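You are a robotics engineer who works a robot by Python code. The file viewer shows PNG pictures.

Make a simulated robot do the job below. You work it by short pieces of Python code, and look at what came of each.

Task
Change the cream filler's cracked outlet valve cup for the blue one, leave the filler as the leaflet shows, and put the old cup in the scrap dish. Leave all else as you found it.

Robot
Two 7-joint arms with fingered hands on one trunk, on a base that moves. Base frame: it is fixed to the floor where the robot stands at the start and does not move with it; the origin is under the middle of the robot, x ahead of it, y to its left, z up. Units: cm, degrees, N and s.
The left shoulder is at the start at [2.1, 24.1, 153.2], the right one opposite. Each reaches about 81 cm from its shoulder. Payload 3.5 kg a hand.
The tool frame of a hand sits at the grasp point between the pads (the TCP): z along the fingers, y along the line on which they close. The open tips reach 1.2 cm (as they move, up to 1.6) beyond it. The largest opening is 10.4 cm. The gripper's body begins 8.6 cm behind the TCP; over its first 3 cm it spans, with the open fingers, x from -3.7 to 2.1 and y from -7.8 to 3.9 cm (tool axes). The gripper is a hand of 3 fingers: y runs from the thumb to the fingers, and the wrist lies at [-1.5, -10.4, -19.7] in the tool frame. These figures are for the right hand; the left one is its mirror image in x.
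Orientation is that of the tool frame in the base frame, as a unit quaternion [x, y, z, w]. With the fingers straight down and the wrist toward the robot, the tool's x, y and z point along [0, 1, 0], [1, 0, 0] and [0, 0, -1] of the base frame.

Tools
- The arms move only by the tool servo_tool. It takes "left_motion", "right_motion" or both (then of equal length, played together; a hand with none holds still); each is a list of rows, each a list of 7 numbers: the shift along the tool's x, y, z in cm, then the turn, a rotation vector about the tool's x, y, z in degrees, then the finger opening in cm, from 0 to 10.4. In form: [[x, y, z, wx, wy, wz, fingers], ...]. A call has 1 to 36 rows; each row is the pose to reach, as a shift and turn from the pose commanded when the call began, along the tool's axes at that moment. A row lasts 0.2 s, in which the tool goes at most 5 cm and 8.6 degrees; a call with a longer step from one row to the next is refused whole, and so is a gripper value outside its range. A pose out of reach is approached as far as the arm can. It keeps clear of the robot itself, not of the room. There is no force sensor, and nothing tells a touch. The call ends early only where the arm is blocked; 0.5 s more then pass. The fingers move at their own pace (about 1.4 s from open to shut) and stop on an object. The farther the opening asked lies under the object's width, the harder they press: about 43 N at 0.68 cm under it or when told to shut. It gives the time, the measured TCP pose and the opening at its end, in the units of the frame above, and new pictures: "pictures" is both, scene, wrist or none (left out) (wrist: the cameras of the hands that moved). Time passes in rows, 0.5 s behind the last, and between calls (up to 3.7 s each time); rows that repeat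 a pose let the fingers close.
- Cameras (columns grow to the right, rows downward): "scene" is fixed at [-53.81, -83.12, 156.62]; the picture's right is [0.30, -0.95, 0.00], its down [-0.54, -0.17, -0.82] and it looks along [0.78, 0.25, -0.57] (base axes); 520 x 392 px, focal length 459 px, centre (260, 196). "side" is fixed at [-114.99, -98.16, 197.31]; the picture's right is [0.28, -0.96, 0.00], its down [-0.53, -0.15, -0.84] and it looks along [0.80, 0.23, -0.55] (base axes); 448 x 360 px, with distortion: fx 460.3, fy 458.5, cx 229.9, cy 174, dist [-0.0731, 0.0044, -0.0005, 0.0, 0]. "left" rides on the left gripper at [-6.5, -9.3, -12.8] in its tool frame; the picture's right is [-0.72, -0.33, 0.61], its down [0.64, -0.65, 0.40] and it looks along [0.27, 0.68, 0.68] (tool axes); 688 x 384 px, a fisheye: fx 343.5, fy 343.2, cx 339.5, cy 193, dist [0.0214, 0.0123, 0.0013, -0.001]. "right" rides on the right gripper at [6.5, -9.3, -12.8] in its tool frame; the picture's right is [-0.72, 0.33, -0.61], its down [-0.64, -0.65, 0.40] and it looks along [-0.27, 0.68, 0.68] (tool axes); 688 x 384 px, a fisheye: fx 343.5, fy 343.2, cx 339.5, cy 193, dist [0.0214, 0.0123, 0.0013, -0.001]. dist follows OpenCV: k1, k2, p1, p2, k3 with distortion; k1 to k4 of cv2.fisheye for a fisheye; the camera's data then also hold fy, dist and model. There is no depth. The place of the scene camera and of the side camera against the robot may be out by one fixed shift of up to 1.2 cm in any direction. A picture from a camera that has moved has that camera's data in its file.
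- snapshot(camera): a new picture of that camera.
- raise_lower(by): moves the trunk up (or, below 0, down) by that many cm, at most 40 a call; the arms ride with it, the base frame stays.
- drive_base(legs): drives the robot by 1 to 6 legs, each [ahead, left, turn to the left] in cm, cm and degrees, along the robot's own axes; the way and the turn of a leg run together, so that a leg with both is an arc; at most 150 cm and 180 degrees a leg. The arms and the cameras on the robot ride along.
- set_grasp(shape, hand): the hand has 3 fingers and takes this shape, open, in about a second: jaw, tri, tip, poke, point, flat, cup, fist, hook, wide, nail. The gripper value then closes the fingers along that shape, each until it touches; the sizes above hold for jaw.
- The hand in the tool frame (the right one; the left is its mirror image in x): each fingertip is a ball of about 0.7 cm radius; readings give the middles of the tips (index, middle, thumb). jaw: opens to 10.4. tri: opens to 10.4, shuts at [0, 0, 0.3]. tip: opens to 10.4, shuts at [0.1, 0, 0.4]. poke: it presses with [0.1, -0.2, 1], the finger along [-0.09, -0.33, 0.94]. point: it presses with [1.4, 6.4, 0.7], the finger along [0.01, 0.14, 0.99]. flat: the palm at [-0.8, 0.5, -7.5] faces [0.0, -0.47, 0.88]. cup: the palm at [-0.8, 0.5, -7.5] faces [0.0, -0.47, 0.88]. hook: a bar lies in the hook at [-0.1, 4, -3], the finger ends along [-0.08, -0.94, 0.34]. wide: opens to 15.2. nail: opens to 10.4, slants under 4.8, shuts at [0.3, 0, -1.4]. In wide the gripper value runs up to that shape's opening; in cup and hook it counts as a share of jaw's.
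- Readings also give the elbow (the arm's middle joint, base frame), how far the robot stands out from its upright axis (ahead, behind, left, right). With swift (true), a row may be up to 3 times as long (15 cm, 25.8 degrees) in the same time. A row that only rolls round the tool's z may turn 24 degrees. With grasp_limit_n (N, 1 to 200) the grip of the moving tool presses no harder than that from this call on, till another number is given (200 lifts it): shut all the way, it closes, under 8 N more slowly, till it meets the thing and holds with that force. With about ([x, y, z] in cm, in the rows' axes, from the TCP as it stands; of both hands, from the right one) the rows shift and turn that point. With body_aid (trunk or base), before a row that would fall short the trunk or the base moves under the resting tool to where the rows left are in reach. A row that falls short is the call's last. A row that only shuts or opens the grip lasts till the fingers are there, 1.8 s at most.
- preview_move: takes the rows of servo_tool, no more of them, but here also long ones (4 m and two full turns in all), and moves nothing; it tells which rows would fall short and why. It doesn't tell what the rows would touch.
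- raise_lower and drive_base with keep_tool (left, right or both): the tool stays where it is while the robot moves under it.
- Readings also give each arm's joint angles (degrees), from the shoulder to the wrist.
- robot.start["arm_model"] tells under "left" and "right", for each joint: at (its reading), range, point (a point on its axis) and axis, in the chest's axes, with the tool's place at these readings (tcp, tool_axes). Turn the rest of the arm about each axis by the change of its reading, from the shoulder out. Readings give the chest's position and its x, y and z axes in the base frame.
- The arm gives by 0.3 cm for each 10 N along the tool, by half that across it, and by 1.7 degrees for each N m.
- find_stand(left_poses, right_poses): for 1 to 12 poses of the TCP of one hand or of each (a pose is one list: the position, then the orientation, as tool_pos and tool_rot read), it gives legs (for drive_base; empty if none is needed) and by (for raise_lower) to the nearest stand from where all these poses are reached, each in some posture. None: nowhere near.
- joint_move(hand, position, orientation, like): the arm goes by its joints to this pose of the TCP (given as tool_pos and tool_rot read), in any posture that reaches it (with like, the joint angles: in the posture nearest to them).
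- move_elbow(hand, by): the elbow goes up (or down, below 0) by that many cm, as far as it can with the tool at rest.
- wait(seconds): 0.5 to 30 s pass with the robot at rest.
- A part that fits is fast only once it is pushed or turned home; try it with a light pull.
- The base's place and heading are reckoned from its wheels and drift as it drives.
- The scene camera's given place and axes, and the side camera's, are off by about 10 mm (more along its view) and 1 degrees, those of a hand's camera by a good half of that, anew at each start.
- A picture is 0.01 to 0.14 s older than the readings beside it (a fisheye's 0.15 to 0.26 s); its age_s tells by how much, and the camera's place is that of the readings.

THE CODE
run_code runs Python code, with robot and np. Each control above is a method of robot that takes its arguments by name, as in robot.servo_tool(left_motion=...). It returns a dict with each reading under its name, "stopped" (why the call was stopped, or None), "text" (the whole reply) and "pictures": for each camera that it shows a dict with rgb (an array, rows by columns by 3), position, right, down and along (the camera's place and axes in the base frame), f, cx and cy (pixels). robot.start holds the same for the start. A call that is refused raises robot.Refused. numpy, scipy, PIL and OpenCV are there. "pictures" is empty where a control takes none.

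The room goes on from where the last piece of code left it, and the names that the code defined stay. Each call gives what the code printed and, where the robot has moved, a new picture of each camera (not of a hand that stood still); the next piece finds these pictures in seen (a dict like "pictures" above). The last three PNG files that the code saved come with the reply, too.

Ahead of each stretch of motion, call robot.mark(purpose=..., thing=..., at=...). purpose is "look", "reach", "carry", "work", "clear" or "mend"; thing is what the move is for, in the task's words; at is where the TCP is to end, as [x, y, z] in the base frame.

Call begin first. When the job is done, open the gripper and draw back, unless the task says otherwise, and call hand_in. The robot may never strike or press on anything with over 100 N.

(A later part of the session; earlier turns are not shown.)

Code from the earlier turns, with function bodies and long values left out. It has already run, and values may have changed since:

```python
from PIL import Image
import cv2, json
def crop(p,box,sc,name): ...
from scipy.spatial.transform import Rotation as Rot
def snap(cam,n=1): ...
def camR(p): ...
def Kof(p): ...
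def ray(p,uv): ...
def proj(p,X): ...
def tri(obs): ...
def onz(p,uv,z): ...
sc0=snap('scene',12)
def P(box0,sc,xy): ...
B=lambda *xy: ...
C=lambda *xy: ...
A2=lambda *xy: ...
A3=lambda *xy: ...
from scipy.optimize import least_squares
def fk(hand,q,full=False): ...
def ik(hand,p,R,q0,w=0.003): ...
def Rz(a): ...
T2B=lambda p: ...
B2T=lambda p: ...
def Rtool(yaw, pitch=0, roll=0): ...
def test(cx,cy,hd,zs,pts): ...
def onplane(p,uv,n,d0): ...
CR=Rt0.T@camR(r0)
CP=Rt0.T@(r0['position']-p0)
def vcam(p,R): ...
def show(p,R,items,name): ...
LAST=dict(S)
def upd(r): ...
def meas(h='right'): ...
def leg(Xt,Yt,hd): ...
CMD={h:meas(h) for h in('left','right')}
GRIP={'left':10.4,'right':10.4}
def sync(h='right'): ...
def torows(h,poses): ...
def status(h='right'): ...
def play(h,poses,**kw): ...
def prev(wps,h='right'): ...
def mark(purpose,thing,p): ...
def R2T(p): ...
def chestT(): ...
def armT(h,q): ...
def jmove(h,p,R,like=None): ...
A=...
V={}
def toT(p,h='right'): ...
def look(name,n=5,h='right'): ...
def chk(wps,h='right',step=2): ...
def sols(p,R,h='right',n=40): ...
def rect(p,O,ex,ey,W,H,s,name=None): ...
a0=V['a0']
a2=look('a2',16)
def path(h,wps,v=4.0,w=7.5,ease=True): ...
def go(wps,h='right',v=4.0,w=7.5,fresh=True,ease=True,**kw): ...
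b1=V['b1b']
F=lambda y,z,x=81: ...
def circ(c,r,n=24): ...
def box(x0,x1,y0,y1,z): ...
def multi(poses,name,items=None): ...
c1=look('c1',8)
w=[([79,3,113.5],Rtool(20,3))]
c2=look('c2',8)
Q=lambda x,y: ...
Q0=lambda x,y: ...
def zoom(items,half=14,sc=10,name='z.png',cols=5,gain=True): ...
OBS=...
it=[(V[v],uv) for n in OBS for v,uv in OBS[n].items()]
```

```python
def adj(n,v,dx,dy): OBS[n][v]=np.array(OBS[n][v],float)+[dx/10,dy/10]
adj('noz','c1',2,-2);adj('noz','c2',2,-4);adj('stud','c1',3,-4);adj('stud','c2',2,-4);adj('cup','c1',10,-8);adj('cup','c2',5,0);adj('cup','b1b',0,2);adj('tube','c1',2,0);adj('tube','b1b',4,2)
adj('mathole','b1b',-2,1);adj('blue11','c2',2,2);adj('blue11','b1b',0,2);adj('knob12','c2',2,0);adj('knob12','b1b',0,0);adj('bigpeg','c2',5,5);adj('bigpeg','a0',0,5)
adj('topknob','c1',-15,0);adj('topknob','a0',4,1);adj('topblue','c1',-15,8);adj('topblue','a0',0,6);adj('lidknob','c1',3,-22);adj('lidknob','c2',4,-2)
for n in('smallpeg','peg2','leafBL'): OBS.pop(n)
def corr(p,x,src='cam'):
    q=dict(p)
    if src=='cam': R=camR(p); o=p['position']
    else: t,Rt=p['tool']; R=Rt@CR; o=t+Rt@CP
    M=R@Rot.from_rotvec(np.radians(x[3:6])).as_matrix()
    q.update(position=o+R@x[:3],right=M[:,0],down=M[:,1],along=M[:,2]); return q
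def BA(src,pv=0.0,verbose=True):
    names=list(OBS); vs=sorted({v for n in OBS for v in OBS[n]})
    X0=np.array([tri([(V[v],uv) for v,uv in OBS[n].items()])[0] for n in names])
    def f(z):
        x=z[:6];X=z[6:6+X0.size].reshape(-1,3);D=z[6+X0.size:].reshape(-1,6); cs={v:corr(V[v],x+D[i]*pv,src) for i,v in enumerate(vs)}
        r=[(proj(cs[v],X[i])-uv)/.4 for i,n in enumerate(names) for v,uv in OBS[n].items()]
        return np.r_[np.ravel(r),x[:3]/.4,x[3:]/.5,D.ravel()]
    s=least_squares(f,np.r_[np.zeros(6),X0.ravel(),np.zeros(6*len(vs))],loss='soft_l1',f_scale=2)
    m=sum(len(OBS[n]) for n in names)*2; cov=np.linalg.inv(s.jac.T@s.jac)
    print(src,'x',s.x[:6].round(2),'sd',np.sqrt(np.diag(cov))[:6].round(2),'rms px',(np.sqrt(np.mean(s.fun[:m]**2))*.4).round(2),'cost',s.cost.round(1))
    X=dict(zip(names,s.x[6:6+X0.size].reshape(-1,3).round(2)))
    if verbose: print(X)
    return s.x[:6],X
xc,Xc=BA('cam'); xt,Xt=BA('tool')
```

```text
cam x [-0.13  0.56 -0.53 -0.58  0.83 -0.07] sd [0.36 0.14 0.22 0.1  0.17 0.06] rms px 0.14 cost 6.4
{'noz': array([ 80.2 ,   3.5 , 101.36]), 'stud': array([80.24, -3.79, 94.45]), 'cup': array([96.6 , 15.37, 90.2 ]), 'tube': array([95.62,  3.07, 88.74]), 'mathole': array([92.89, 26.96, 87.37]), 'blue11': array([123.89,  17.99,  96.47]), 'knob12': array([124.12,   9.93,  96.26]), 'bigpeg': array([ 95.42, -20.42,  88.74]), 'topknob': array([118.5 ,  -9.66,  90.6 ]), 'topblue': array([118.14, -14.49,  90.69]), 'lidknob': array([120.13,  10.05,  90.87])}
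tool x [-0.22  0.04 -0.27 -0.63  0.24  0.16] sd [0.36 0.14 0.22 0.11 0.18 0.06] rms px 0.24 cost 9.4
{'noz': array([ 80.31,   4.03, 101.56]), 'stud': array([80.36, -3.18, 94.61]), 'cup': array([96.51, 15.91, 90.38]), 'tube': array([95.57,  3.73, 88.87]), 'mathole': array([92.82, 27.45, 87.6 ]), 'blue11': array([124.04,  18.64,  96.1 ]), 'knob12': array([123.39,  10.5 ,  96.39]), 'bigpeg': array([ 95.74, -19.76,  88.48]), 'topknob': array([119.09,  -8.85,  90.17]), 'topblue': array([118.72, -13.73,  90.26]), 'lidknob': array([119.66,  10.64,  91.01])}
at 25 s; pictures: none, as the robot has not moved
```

```python
from scipy.ndimage import map_coordinates
XC=xc.copy()
def cam(v): return V[v].get('fix') or corr(V[v],XC)
def edges(c,X,T,sr=3,minc=4,chan=None):
    """X points, T tangents (3D) -> observed uv, normals, weights"""
    uv=proj(c,X).reshape(-1,2); t=proj(c,X+1e-3*T).reshape(-1,2)-uv; t/=np.linalg.norm(t,axis=1)[:,None]; n=np.c_[-t[:,1],t[:,0]]
    s=np.arange(-sr-1,sr+1.01,.1); im=c['rgb'].astype(float)
    if chan is not None: im=chan(im)[...,None]
    pr=0
    for k in(-.7,0,.7):
        G=uv[:,None]+s[None,:,None]*n[:,None]+k*t[:,None]
        pr=pr+np.stack([map_coordinates(im[...,j],[G[...,1],G[...,0]],order=3,mode='nearest') for j in range(im.shape[2])],-1)/3
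    g=np.linalg.norm(pr[:,20:]-pr[:,:-20],axis=2)/2; s2=s[10:-10]; i=g.argmax(1); m=g.max(1)
    ok=(m>minc)&(i>0)&(i<len(s2)-1)&(uv[:,0]>2)&(uv[:,0]<685)&(uv[:,1]>2)&(uv[:,1]<381)
    return uv+s2[i][:,None]*n,n,ok*np.minimum(1,m/(2.5*minc))
def arc(c,r,a0=0,a1=360,n=48):
    a=np.radians(np.linspace(a0,a1,n,endpoint=False)); return np.array(c)+r*np.c_[np.cos(a),np.sin(a),0*a],np.c_[-np.sin(a),np.cos(a),0*a]
def seg(a,b,n=20):
    a,b=np.array(a,float),np.array(b,float); return a+np.linspace(0,1,n)[:,None]*(b-a),np.tile((b-a)/np.linalg.norm(b-a),(n,1))
def fit(modelf,x0,sd=None,srs=(5,3,2,1.5),minc=3,pr=True,chan=None):
    """modelf(x)-> list of (camera,X,T)"""
    x=np.array(x0,float); xp=x.copy(); sd=np.full(len(x),10.) if sd is None else np.array(sd,float)
    for sr in srs:
        E=[edges(c,X,T,sr,minc,chan) for c,X,T in modelf(x)]
        f=lambda z:np.r_[np.concatenate([((proj(c,X).reshape(-1,2)-e[0])*e[1]).sum(1)*e[2] for (c,X,T),e in zip(modelf(z),E)]),.3*(z-xp)/sd]
        s=least_squares(f,x,loss='cauchy',f_scale=.4 if sr<3 else 1); x=s.x
    wts=np.concatenate([e[2] for e in E]); r=s.fun[:len(wts)][wts>0]
    if pr: print('  fit',x.round(3),'n',len(r),'of',len(wts),'med px',np.median(abs(r)).round(2))
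    return x
def far(c,cen,r,half=95,near=False):
    d=np.array(cen)-c['position']; a=np.degrees(np.arctan2(d[1],d[0]))+(180 if near else 0); return arc(cen,r,a-half,a+half,36)
def over(c,curves,box,sc,name=None,gam=1.0):
    im=Image.fromarray((255*(c['rgb']/255.)**gam).astype(np.uint8)).crop(box); im=np.array(im.resize((int(im.width*sc),int(im.height*sc)),Image.BICUBIC))
    for X in curves:
        for u in proj(c,X).reshape(-1,2): cv2.circle(im,tuple(int(round(a*4)) for a in (u+.5-box[:2])*sc-.5),4,(255,0,0),-1,cv2.LINE_AA,2)
    if name: Image.fromarray(im).save(name)
    return im
C1,C2,B1,A0=cam('c1'),cam('c2'),cam('b1b'),cam('a0')
print('lid');lid=fit(lambda x:[(C2,*arc(x[:3],x[3])),(C1,*arc(x[:3],x[3],-150,0))],[80.1,17.4,105.6,4.3],srs=(10,6,3,2))
print('flange');fl=fit(lambda x:[(c,*far(c,x[:3],x[3],110)) for c in(C1,C2)],[80.2,3.5,96.3,2.6])
print('cap');cp_=fit(lambda x:[(c,*far(c,x[:3],x[3],110)) for c in(C1,C2)],[80.2,10.4,100.6,2.3])
print('pknob');pk=fit(lambda x:[(c,*far(c,x[:3],x[3],110)) for c in(C1,C2)],[80.2,10.4,106,1.6])
print('nut');nt=fit(lambda x:[(c,*far(c,x[:3],x[3],120)) for c in(C1,C2)],[80.24,-3.8,94,1.2],sd=[1,1,.2,1])
print('cup');cu=fit(lambda x:[(c,*arc(x[:3],x[3])) for c in(C1,C2,B1)]+[(c,*far(c,x[:3],x[4],90)) for c in(C1,C2,B1)],[96.6,15.37,90.2,.85,1.2],srs=(2,2,1.5))
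cur=[arc(x[:3],x[3])[0] for x in(lid,fl,cp_,pk,nt,cu)]
over(C1,cur,(60,0,400,384),3,'a.png');over(C2,cur,(60,0,400,384),3,'b.png')
```

```text
lid
  fit [ 80.863  17.837 105.435   4.166] n 36 of 96 med px 0.32
flange
  fit [80.233  3.482 96.387  2.795] n 66 of 72 med px 0.11
cap
  fit [ 80.214  10.594 100.43    2.484] n 55 of 72 med px 0.2
pknob
  fit [ 80.165  10.602 105.999   1.886] n 72 of 72 med px 0.22
nut
  fit [80.232 -3.82  94.144  1.373] n 70 of 72 med px 0.22
cup
  fit [96.562 15.335 90.22   0.867  1.26 ] n 198 of 252 med px 0.25
at 25 s; pictures: a.png, b.png
```

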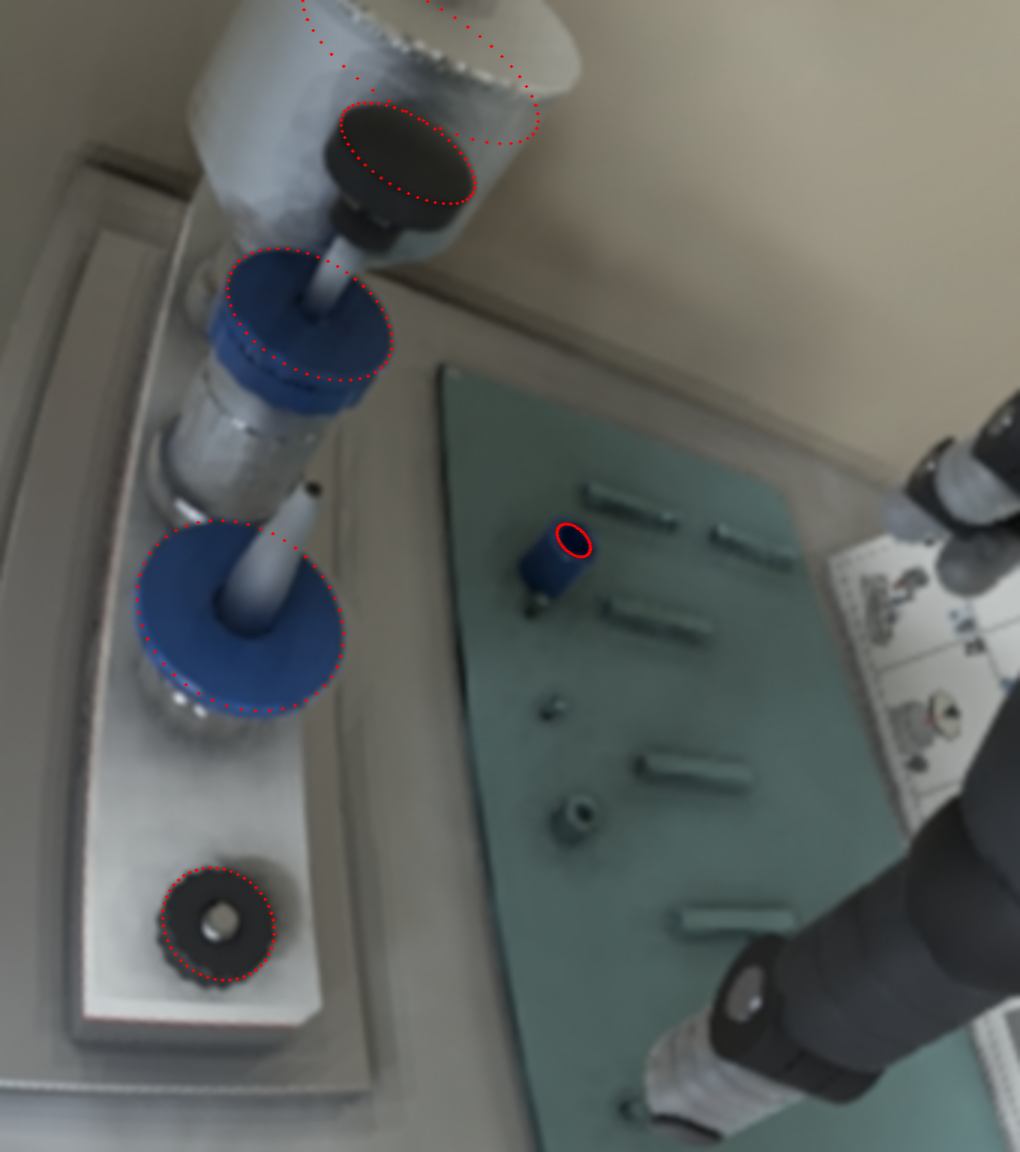

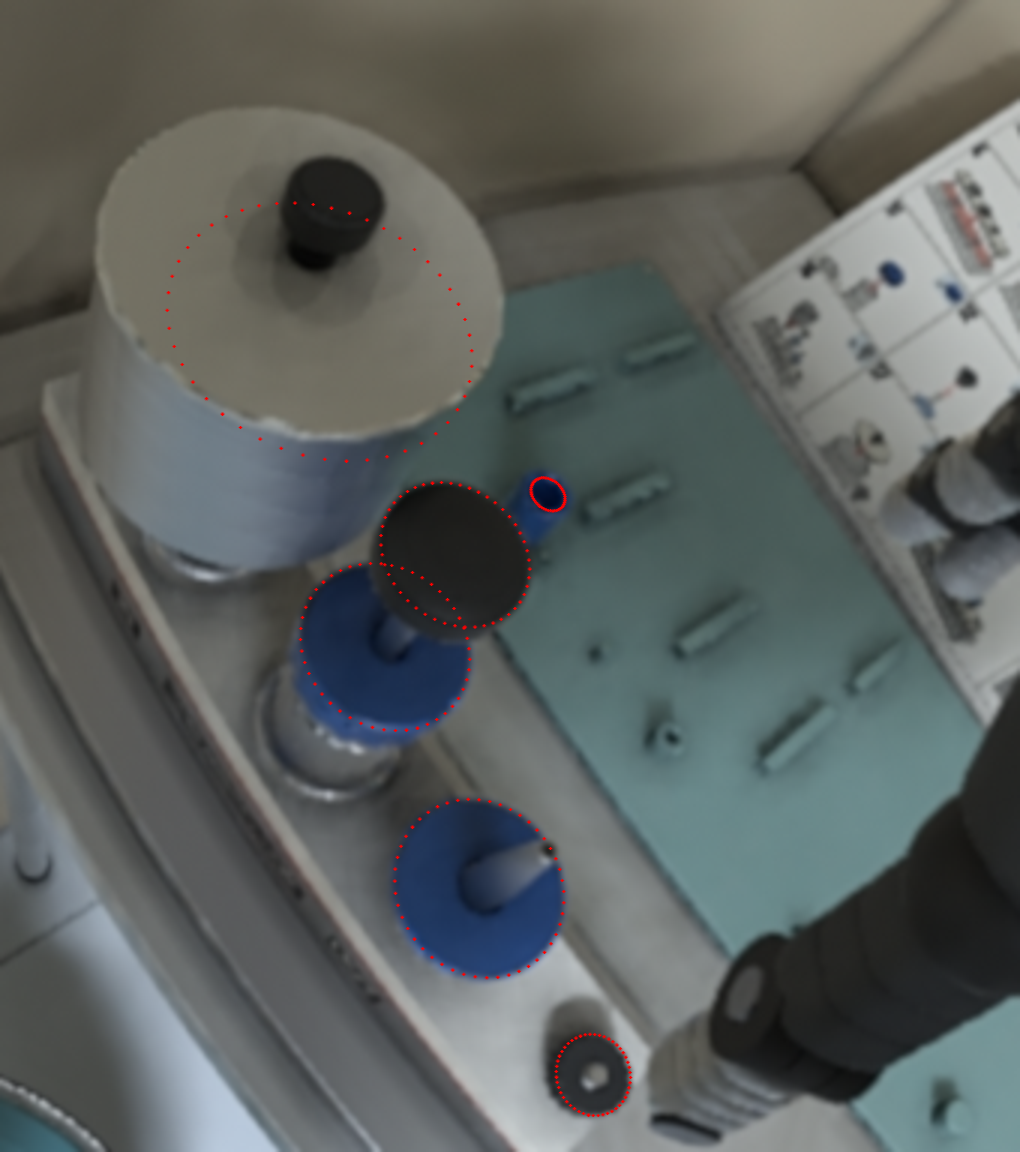

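```python
print('lid');lid=fit(lambda x:[(C2,*arc(x[:3],x[3])),(C1,*arc(x[:3],x[3],-150,0))],[80.2,17.7,107.8,5.0],srs=(6,4,3,2))
def T3(*o): 
    X,r=tri([(cam(v),uv) for v,uv in o]); return X,np.abs(r).max()
print('rib1 front',T3(('b1b',Q0(320,456)),('c2',Q(511,399)),('c1',Q(590,489))),'back',T3(('b1b',Q0(463,387)),('c2',Q(592,374)),('c1',Q(680,518))))
print('rib4 front',T3(('b1b',Q0(741,1011)),('c2',Q(765,765)),('c1',Q(684,915))),'back',T3(('b1b',Q0(852,897)),('c2',Q(832,708)),('c1',Q(795,916))))
print('rib2 front',T3(('b1b',Q0(437,633)),('c2',Q(588,510))),'rib3 front',T3(('b1b',Q0(595,843)),('c2',Q(680,646))))
print('ribB1',T3(('b1b',Q0(521,358)),('c2',Q(628,358))),T3(('b1b',Q0(641,306)),('c2',Q(695,336))),'ribB2',T3(('b1b',Q0(897,846)),('c2',Q(856,686))))
print('peg1',onz(B1,Q0(349,730),88.3),'peg2',T3(('b1b',Q0(452,873)),('c1',Q(559,704))))
print('nut pegs',onz(A0,Q0(394,84),88.3),onz(A0,Q0(459,192),88.3),onz(C1,Q(640,1106),88.3))
print('ringbig',T3(('a0',Q0(1113,595)),('c2',(472,376))))
print('cover corners z=93', [onz(C1,Q(*u),93.1) for u in[(85,998),(321,1002)]],onz(C2,Q(46,386),93.1))
print('gasket', [onz(C1,Q(*u),91.5) for u in[(84,1017),(301,1024)]])
crop(a0,(330,160,410,240),10,'a.png'); crop(c2,(340,330,500,384),8,'b.png')
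im=rect(C2,[70,30,93.1],[0,-1,0],[1,0,0],40,20,30)[::-1]; im2=rect(C1,[70,30,93.1],[0,-1,0],[1,0,0],40,20,30)[::-1]; Image.fromarray(np.vstack([im,im2])).save('c.png')
```

```text
lid
  fit [ 80.204  18.682 107.309   5.252] n 83 of 96 med px 0.38
rib1 front (array([99.91, 21.26, 87.99]), np.float64(0.5)) back (array([105.58,  21.11,  88.19]), np.float64(0.6))
rib4 front (array([99.66, -0.8 , 88.3 ]), np.float64(0.6)) back (array([105.38,  -0.93,  88.62]), np.float64(1.0))
rib2 front (array([99.82, 14.24, 88.13]), np.float64(0.9)) rib3 front (array([99.73,  6.19, 88.13]), np.float64(0.9))
ribB1 (array([108.02,  21.06,  88.62]), np.float64(0.1)) (array([113.83,  21.02,  88.76]), np.float64(0.1)) ribB2 (array([108.2 ,  -0.93,  88.31]), np.float64(0.2))
peg1 [95.7  13.15 88.3 ] peg2 (array([95.62,  8.06, 88.42]), np.float64(0.8))
nut pegs [95.38 -8.21 88.3 ] [ 95.47 -14.05  88.3 ] [95.6  -7.96 88.3 ]
ringbig (array([111.42, -40.35,  89.32]), np.float64(1.8))
cover corners z=93 [array([77.18, -5.53, 93.1 ]), array([83.02, -5.35, 93.1 ])] [77.38 26.21 93.1 ]
gasket [array([77.36, -5.57, 91.5 ]), array([82.99, -5.52, 91.5 ])]
at 25 s; pictures: a.png, b.png, c.png
```

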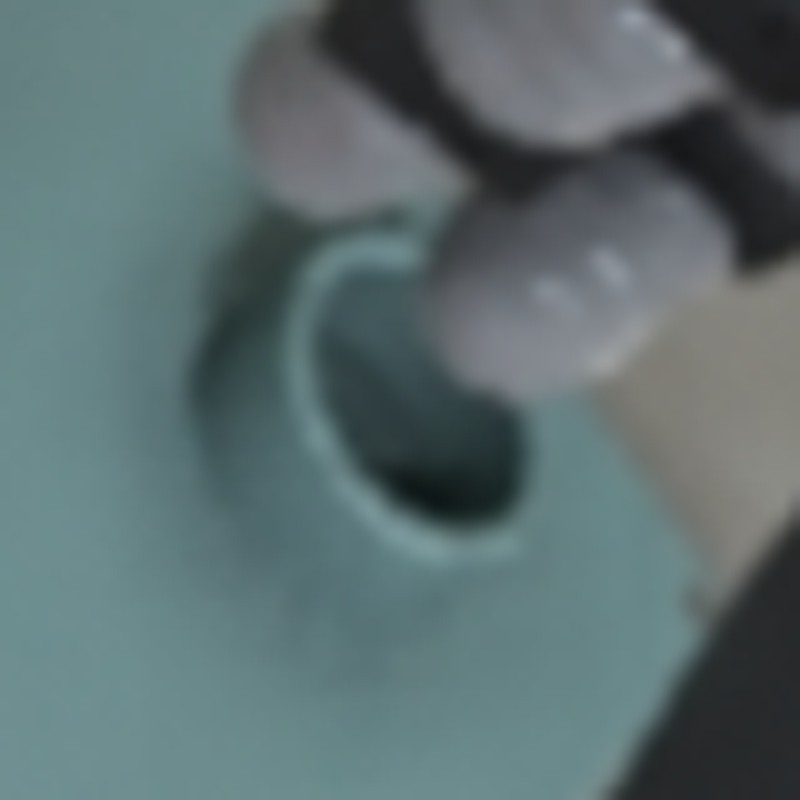

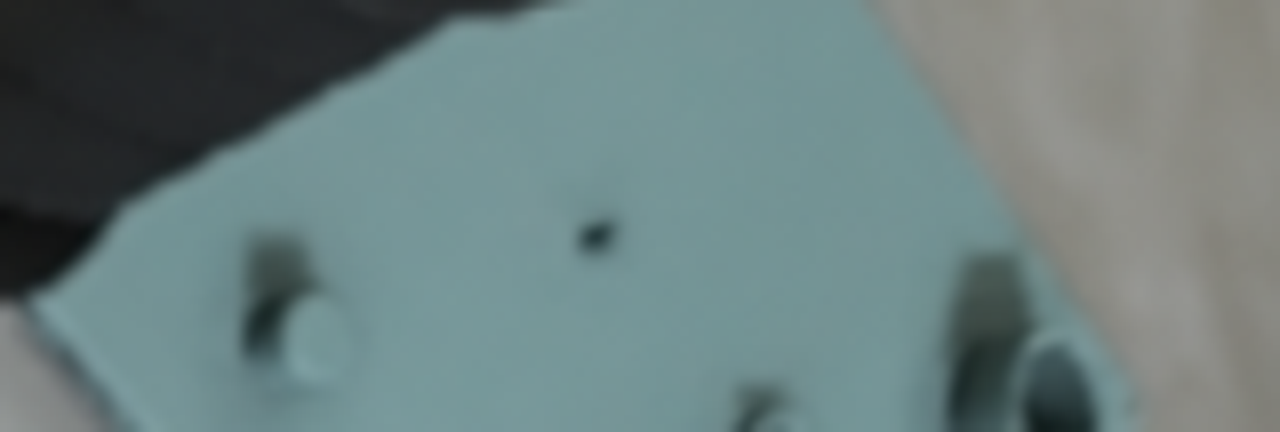

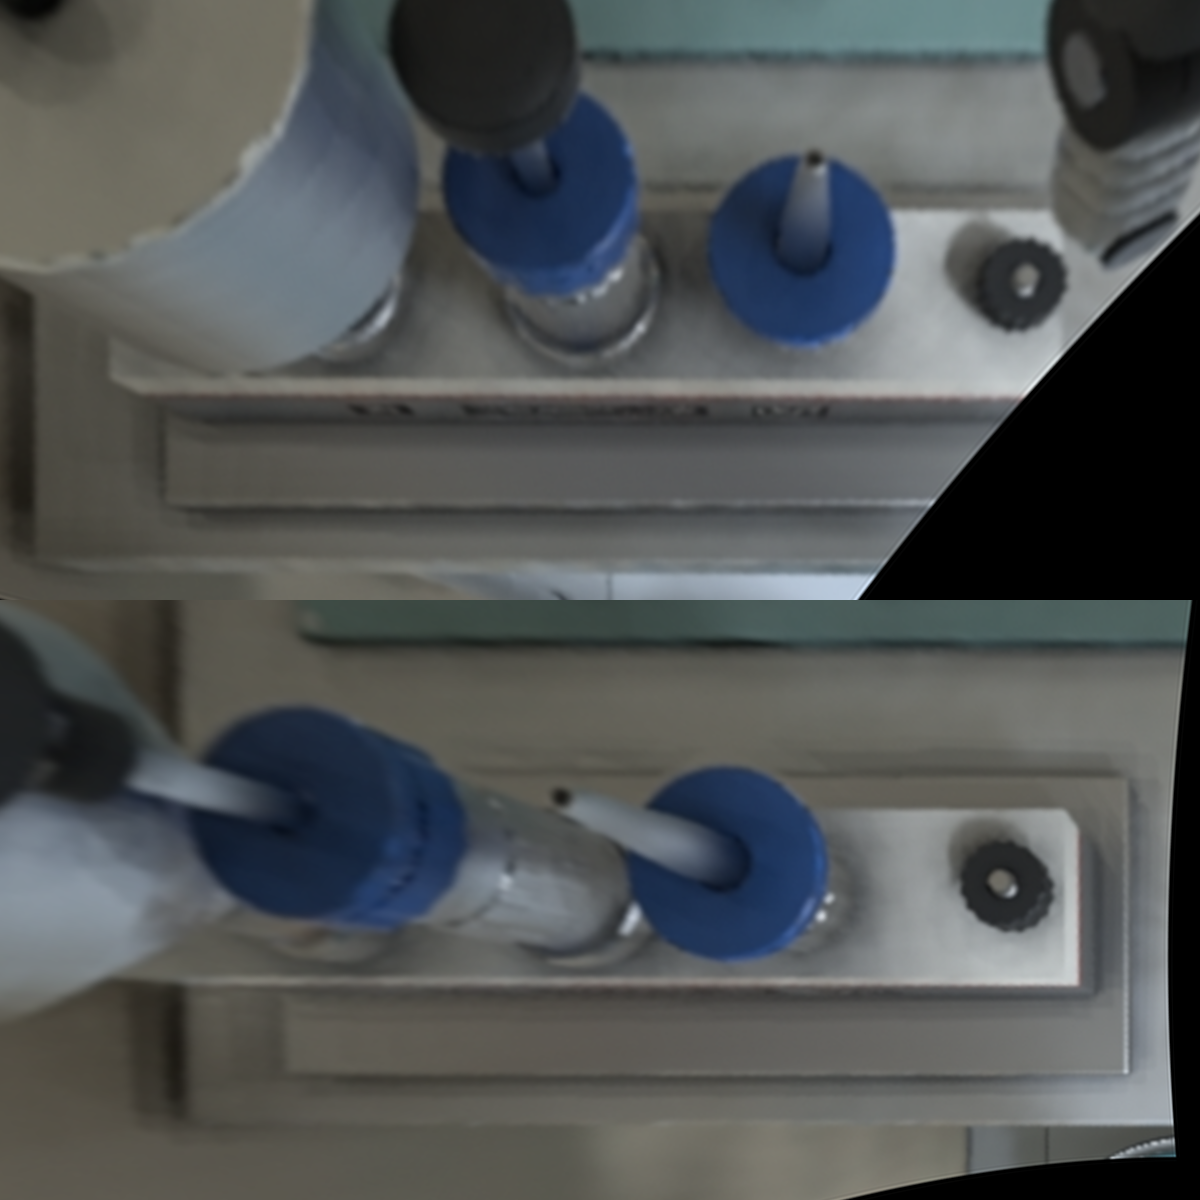

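```python
# align the fixed cameras to my frame with mat and filler points
SC=toT(sc0)
pts=[(A(443,455),[80.2,3.5,101.4]),(A(509,711),[80.24,-3.8,94.45]),(A(672,511),[96.56,15.35,90.2]),(A(378,260),[80.17,10.6,106.0]),(A(305,155),[80.2,18.68,107.3]),(A(785,686),[95.62,3.07,88.75]),(A3(401,432),[95.42,-20.42,88.74]),(A(437,573),[80.23,3.48,96.4]),(A(372,397),[80.2,10.6,100.43])]
def pnp(p,pts,sd=(3,3,3,1.5,1.5,1.5),sp=.4):
    f=lambda x:np.r_[np.ravel([proj(corr(p,x),X)-uv for uv,X in pts])/sp,x/np.array(sd)]
    s=least_squares(f,np.zeros(6)); print('pnp',s.x.round(2),'rms',(np.sqrt(np.mean(s.fun[:-6]**2))*sp).round(2)); return corr(p,s.x)
SCc=pnp(SC,pts)
print(tri([(A0,(371,198.5)),(SCc,A3(1071,652))]))
rg_=fit(lambda x:[(A0,*arc(x[:3],x[3],130,370)),(SCc,*arc(x[:3],x[3]))],[110.7,-40,89.8,2.1],srs=(4,3,2,1.5),minc=2)
im=over(A0,[arc(rg_[:3],rg_[3])[0],arc([*rg_[:2],87.5],rg_[3]+.4)[0]],(335,165,405,235),8); im2=over(SCc,[arc(rg_[:3],rg_[3])[0],arc([*rg_[:2],87.5],rg_[3]+.4)[0]],(485,243,520,278),16)
Image.fromarray(np.hstack([im,im2])).save('a.png')
crop(sc0,(255,80,335,190),10,'b.png')
chk([([80.2,18.7,114],Rtool(35)),([80.2,18.7,106],),([80.2,18.7,110],),([92,16,110],Rtool(30)),([104,-12,110],Rtool(10)),([110.7,-40,108],Rtool(-5)),([110.7,-40,100],)])
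```

```text
Traceback (most recent call last):
  File "code34", line 4, in <module>
    pts=[(A(443,455),[80.2,3.5,101.4]),(A(509,711),[80.24,-3.8,94.45]),(A(672,511),[96.56,15.35,90.2]),(A(378,260),[80.17,10.6,106.0]),(A(305,155),[80.2,18.68,107.3]),(A(785,686),[95.62,3.07,88.75]),(A3(401,432),[95.42,-20.42,88.74]),(A(437,573),[80.23,3.48,96.4]),(A(372,397),[80.2,10.6,100.43])]
          ~^^^^^^^^^
TypeError: 'numpy.ndarray' object is not callable
at 25 s; pictures: none, as the robot has not moved
```

```python
SA=lambda *xy:P((240,75),7,xy)
pts=[(SA(443,455),[80.2,3.5,101.4]),(SA(509,711),[80.24,-3.8,94.45]),(SA(672,511),[96.56,15.35,90.2]),(SA(378,260),[80.17,10.6,106.0]),(SA(305,155),[80.2,18.68,107.3]),(SA(785,686),[95.62,3.07,88.75]),(A3(401,432),[95.42,-20.42,88.74]),(SA(437,573),[80.23,3.48,96.4]),(SA(372,397),[80.2,10.6,100.43])]
def pnp(p,pts,sd=(3,3,3,1.5,1.5,1.5),sp=.4):
    f=lambda x:np.r_[np.ravel([proj(corr(p,x),X)-uv for uv,X in pts])/sp,x/np.array(sd)]
    s=least_squares(f,np.zeros(6)); print('pnp',s.x.round(2),'rms',(np.sqrt(np.mean(s.fun[:-6]**2))*sp).round(2)); return corr(p,s.x)
SCc=pnp(SC,pts)
X0=tri([(A0,(371,198.5)),(SCc,A3(1071,652))]);print(X0)
rg_=fit(lambda x:[(A0,*arc(x[:3],x[3],130,370)),(SCc,*arc(x[:3],x[3]))],[*X0[0],2.1],srs=(3,2,1.5),minc=2)
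im=over(A0,[arc(rg_[:3],rg_[3])[0],arc([*rg_[:2],87.5],rg_[3]+.4)[0]],(335,165,405,235),8); im2=over(SCc,[arc(rg_[:3],rg_[3])[0],arc([*rg_[:2],87.5],rg_[3]+.4)[0]],(485,243,520,278),16)
Image.fromarray(np.hstack([im,im2])).save('a.png')
over(SCc,[arc([80.2,18.68,z],r)[0] for z,r in[(107.3,5.25),(100.5,5.1),(93.1,2.2)]],(255,80,335,190),10,'b.png')
chk([([80.2,18.7,114],Rtool(35)),([80.2,18.7,106],),([80.2,18.7,110],),([92,16,110],Rtool(30)),([104,-12,110],Rtool(10)),([110.7,-40,108],Rtool(-5)),([110.7,-40,100],)])
```

```text
pnp [ 1.25  0.73 -0.38  0.36 -0.1  -0.5 ] rms 0.23
(array([110.33, -40.31,  89.82]), [array([-0.,  0.]), array([ 0., -0.])])
  fit [110.309 -40.386  89.919   1.844] n 89 of 96 med px 0.1
0 [ 79.2   5.3 113.6] e 0.0 q [  70.   22.  -75.  133.   36. -112.   87.] elb [ 82. -24. 125.] wr [ 69.  -0. 133.] cam [ 68.   8. 126.]
2 [ 79.8  13.2 113.8] e 0.0 q [  73.   11.  -76.  117.   37. -104.   79.] elb [ 82. -18. 126.] wr [ 71.   7. 133.] cam [ 68.  14. 127.]
4 [ 80.2  18.7 111.7] e 0.0 q [ 73.   4. -78. 103.  37. -94.  72.] elb [ 81. -15. 125.] wr [ 73.  11. 131.] cam [ 69.  19. 125.]
6 [ 80.2  18.7 108.1] e 0.0 q [ 69.   5. -81. 102.  33. -91.  73.] elb [ 80. -15. 124.] wr [ 73.  11. 128.] cam [ 69.  19. 121.]
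8 [ 86.   17.4 110. ] e 0.0 q [ 72.   9. -77.  97.  37. -87.  67.] elb [ 81. -17. 125.] wr [ 78.  10. 130.] cam [ 75.  18. 123.]
10 [ 92.7  14.5 110. ] e 0.0 q [ 73.  14. -75.  91.  39. -82.  62.] elb [ 82. -20. 126.] wr [ 84.   8. 130.] cam [ 82.  16. 123.]
12 [ 95.7   7.3 110. ] e 0.0 q [ 72.  25. -73.  98.  40. -82.  62.] elb [ 82. -26. 126.] wr [ 87.   2. 130.] cam [ 85.   9. 123.]
14 [ 98.8   0.  110. ] e 0.0 q [ 70.  36. -71. 102.  42. -81.  61.] elb [ 82. -31. 126.] wr [ 89.  -5. 130.] cam [ 88.   3. 123.]
16 [101.9  -7.2 110. ] e 0.0 q [ 69.  46. -69. 102.  44. -77.  59.] elb [ 80. -36. 127.] wr [ 92. -11. 130.] cam [ 92.  -3. 123.]
18 [104.6 -14.5 109.8] e 0.0 q [ 68.  55. -67. 100.  47. -72.  55.] elb [ 78. -40. 128.] wr [ 95. -18. 130.] cam [ 95. -10. 123.]
20 [106.4 -22.1 109.3] e 0.0 q [ 66.  63. -66.  97.  50. -66.  51.] elb [ 76. -44. 129.] wr [ 96. -24. 129.] cam [ 97. -16. 122.]
22 [108.2 -29.7 108.7] e 0.0 q [ 64.  68. -65.  90.  55. -60.  44.] elb [ 74. -46. 130.] wr [ 98. -31. 128.] cam [ 99. -23. 122.]
24 [110.1 -37.3 108.2] e 0.01 q [ 63.  71. -64.  79.  61. -54.  35.] elb [ 73. -47. 130.] wr [100. -38. 128.] cam [101. -30. 121.]
26 [110.7 -40.  102.9] e 0.0 q [ 58.  69. -66.  70.  62. -46.  32.] elb [ 73. -46. 129.] wr [100. -41. 123.] cam [102. -33. 116.]
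28 [110.7 -40.  100.1] e 0.0 q [ 56.  67. -67.  67.  62. -42.  33.] elb [ 74. -46. 127.] wr [100. -41. 120.] cam [102. -33. 113.]
29 [110.7 -40.  100. ] e 0.0 q [ 56.  66. -67.  67.  62. -42.  33.] elb [ 74. -46. 127.] wr [100. -41. 120.] cam [102. -33. 113.]
at 25 s; pictures: a.png, b.png
```

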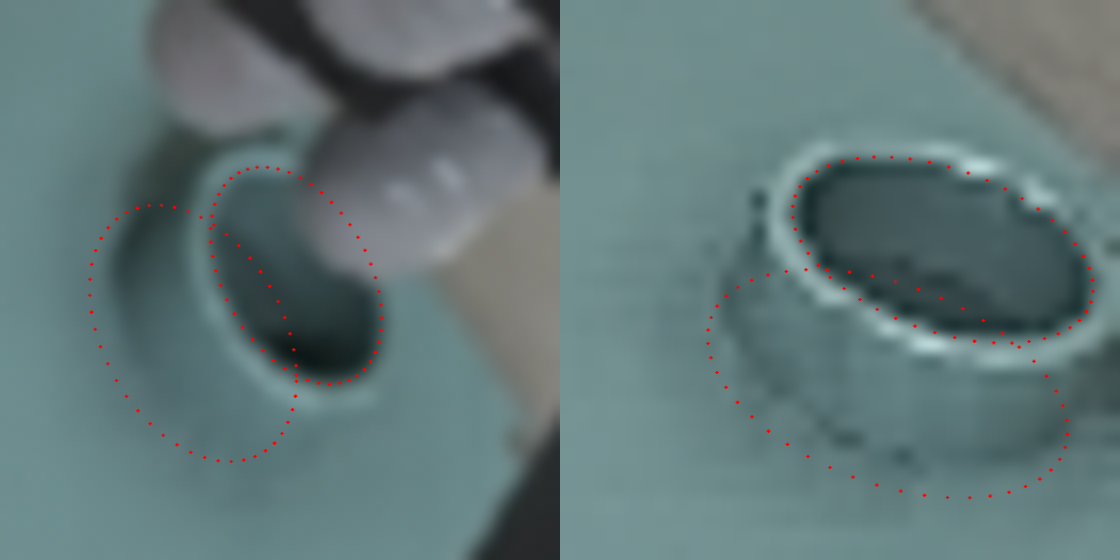

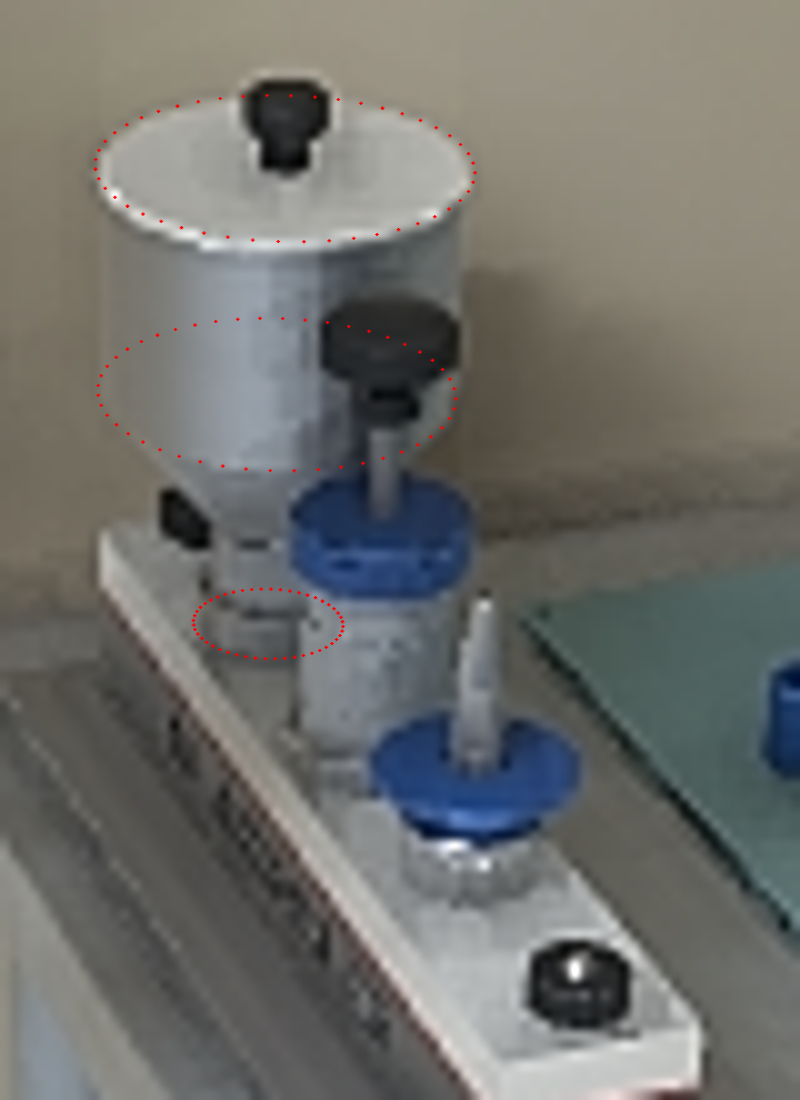

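```python
def look(name,n=6,h='right'):
    ps=[robot.snapshot(camera=h)['pictures'][h] for i in range(n)]
    p=toT(ps[-1]); p['rgb']=np.clip(np.mean([q['rgb'].astype(float) for q in ps],0)+.5,0,255).astype(np.uint8)
    p['tool']=meas(h); p['cmd']=CMD[h]; p['tips']=np.array(LAST[h+'_fingertips']); p['open']=LAST[h+'_opening']; p['q']=LAST[h+'_joint angles']; V[name]=p; return cam(name)
def go(wps,h='right',v=4.0,w=7.5,fresh=False,ease=True,**kw):
    if fresh: sync(h)
    return play(h,path(h,wps,v,w,ease),**kw)
mark('reach','cream filler hopper',[80.2,18.7,106])
r=upd(robot.set_grasp(shape='wide',hand='right')); print(LAST['right_opening'],LAST['right_fingertips']); GRIP['right']=15.2
r=go([([80.2,18.7,112.5],Rtool(35),13.2)]); D1=look('d1'); print(LAST['right_fingertips'])
def tips(c):
    t,R=c['tool']; return t+c['tips']@R.T
over(D1,[arc(lid[:3],lid[3])[0],arc(pk[:3],pk[3])[0],arc(fl[:3],fl[3])[0],arc(cu[:3],cu[3])[0],tips(D1)],(60,0,460,384),3,'a.png')
```

```text
14.98 [[0.59, 8.17, -1.4], [-1.08, 8.15, -1.15], [-0.05, -8.26, -1.39]]
right t 28.1 pos [ 80.27  18.86 112.51] err [0.07 0.16 0.01] rot err [ 0.1 -0.1 -0.2] open 13.08 q [78.3, 4.7, -82.1, 103.4, 41.3, -91.9, 76.5] elbow [ 81.49 -14.37 127.93]
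[[0.59, 7.32, -0.62], [-1.1, 7.29, -0.47], [-0.1, -7.27, -0.55]]
at 28 s; pictures: scene, right, side, a.png
```

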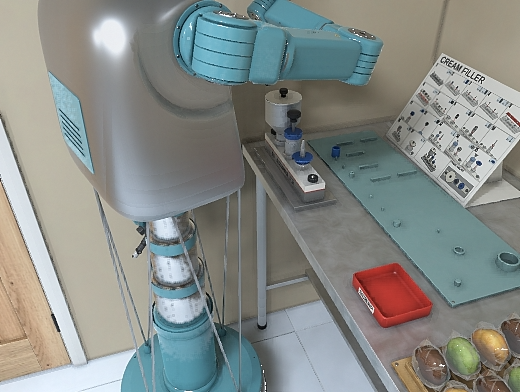

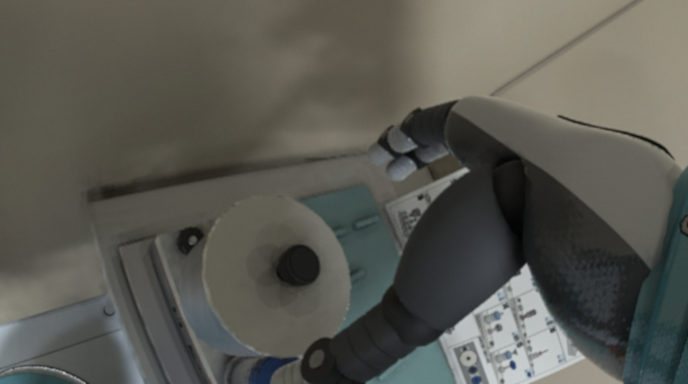

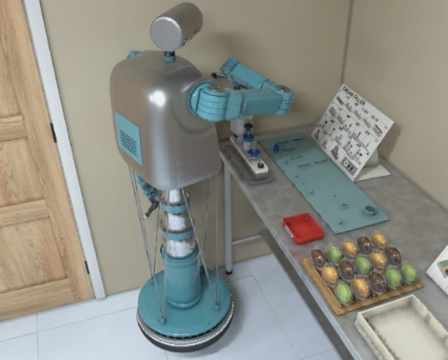

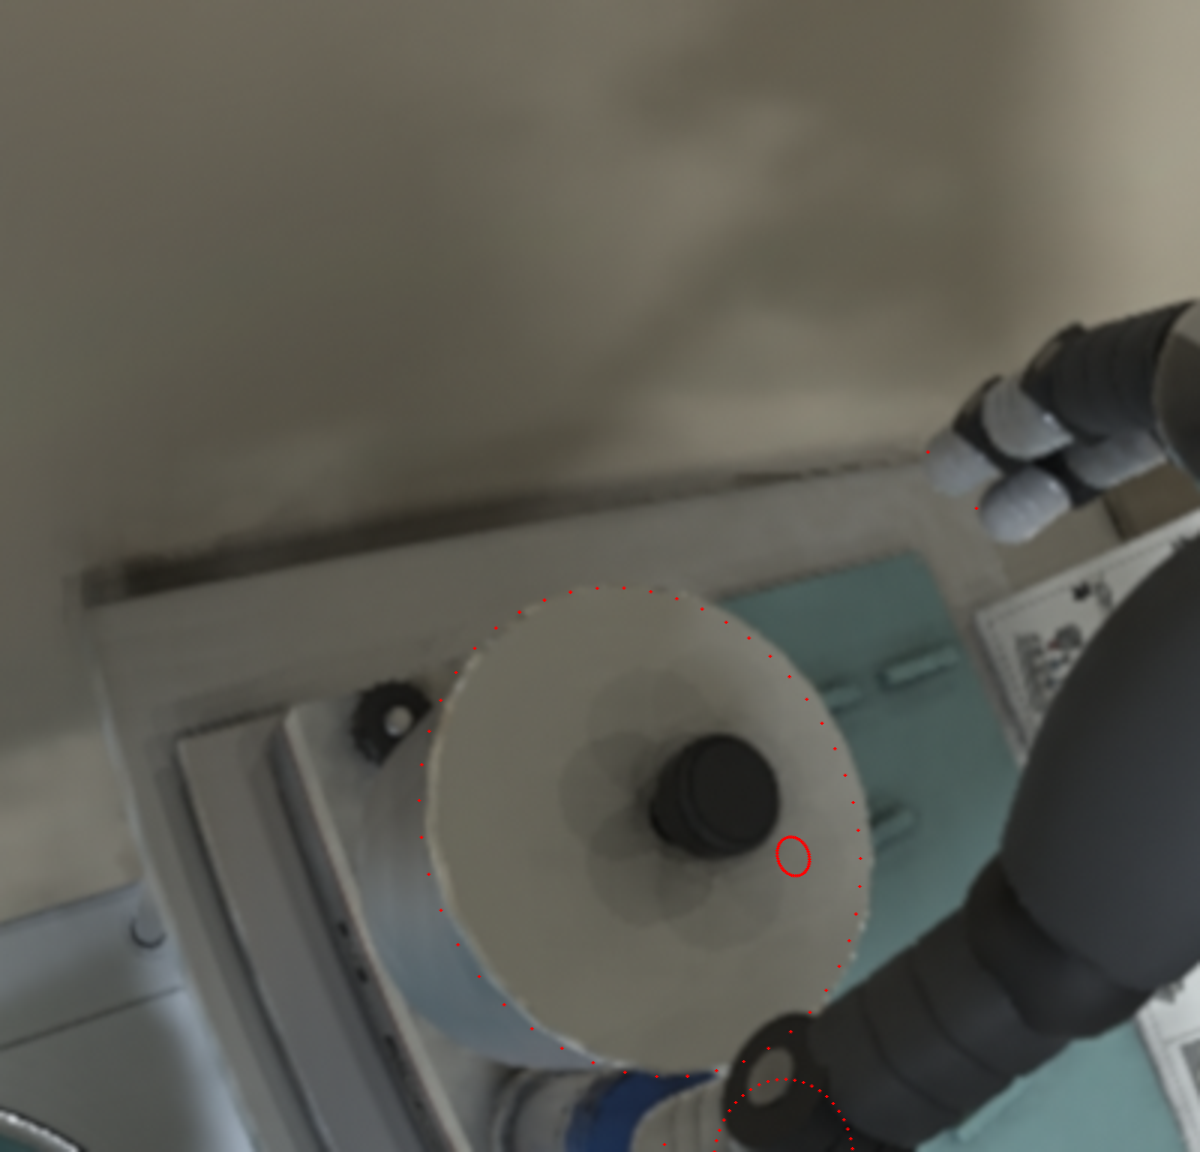

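```python
def cobs(v,cir,half=180,srs=(5,3,2,1.5),a=None):
    c=cam(v); mf=(lambda x:[(c,*arc([x[0],x[1],cir[2]],cir[3],*a))]) if a else (lambda x:[(c,*far(c,[x[0],x[1],cir[2]],cir[3],half))])
    x=fit(mf,cir[:2],srs=srs,pr=False); return proj(c,[x[0],x[1],cir[2]])
D=lambda x,y:P((60,0),3,(x,y))
OBS['lid']={'c2':cobs('c2',lid),'d1':cobs('d1',lid)}
for n,cir in(('flange',fl),('cap',cp_),('pknob',pk),('nut',nt)): OBS[n]={v:cobs(v,cir,110) for v in('c1','c2')}
OBS['topknob']['d1']=np.array([468.5,357.]);OBS['topblue']['d1']=np.array([483.,381.])
OBS['n16']={'b1b':Q0(819,188),'c2':Q(808,268),'d1':D(1082,592)}
OBS['ribB1f']={'b1b':Q0(521,358),'c2':Q(628,358),'d1':D(889,677)}
OBS['hknob']={'c2':Q(336,192),'d1':D(733,789)}
OBS['footFL']={'c1':Q(103,230),'d1':D(180,742)}
names=['topknob','topblue','n16','ribB1f','hknob','footFL']
it=[(V[v],uv) for n in names for v,uv in OBS[n].items()]; print([(i,n,v) for i,(n,v) in enumerate((n,v) for n in names for v in OBS[n])])
zoom(it,10,10,'a.png',7)
zoom([(V['d1'],(385,162),proj(D1,tips(D1))),(V['d1'],(290,370),proj(D1,tips(D1))),(a2,(375,178),proj(cam('a2'),a2['tool'][0]+np.array([[.56,5.79,.3],[-1.1,5.89,.4],[.03,-5.92,.18]])@a2['tool'][1].T)),(c1,(297,360),proj(C1,c1['tool'][0]+np.array([[.56,5.79,.3],[-1.1,5.89,.4],[.03,-5.92,.18]])@c1['tool'][1].T))],30,9,'b.png',2)
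```

```text
[(0, 'topknob', 'c1'), (1, 'topknob', 'a0'), (2, 'topknob', 'd1'), (3, 'topblue', 'c1'), (4, 'topblue', 'a0'), (5, 'topblue', 'd1'), (6, 'n16', 'b1b'), (7, 'n16', 'c2'), (8, 'n16', 'd1'), (9, 'ribB1f', 'b1b'), (10, 'ribB1f', 'c2'), (11, 'ribB1f', 'd1'), (12, 'hknob', 'c2'), (13, 'hknob', 'd1'), (14, 'footFL', 'c1'), (15, 'footFL', 'd1')]
at 28 s; pictures: a.png, b.png
```

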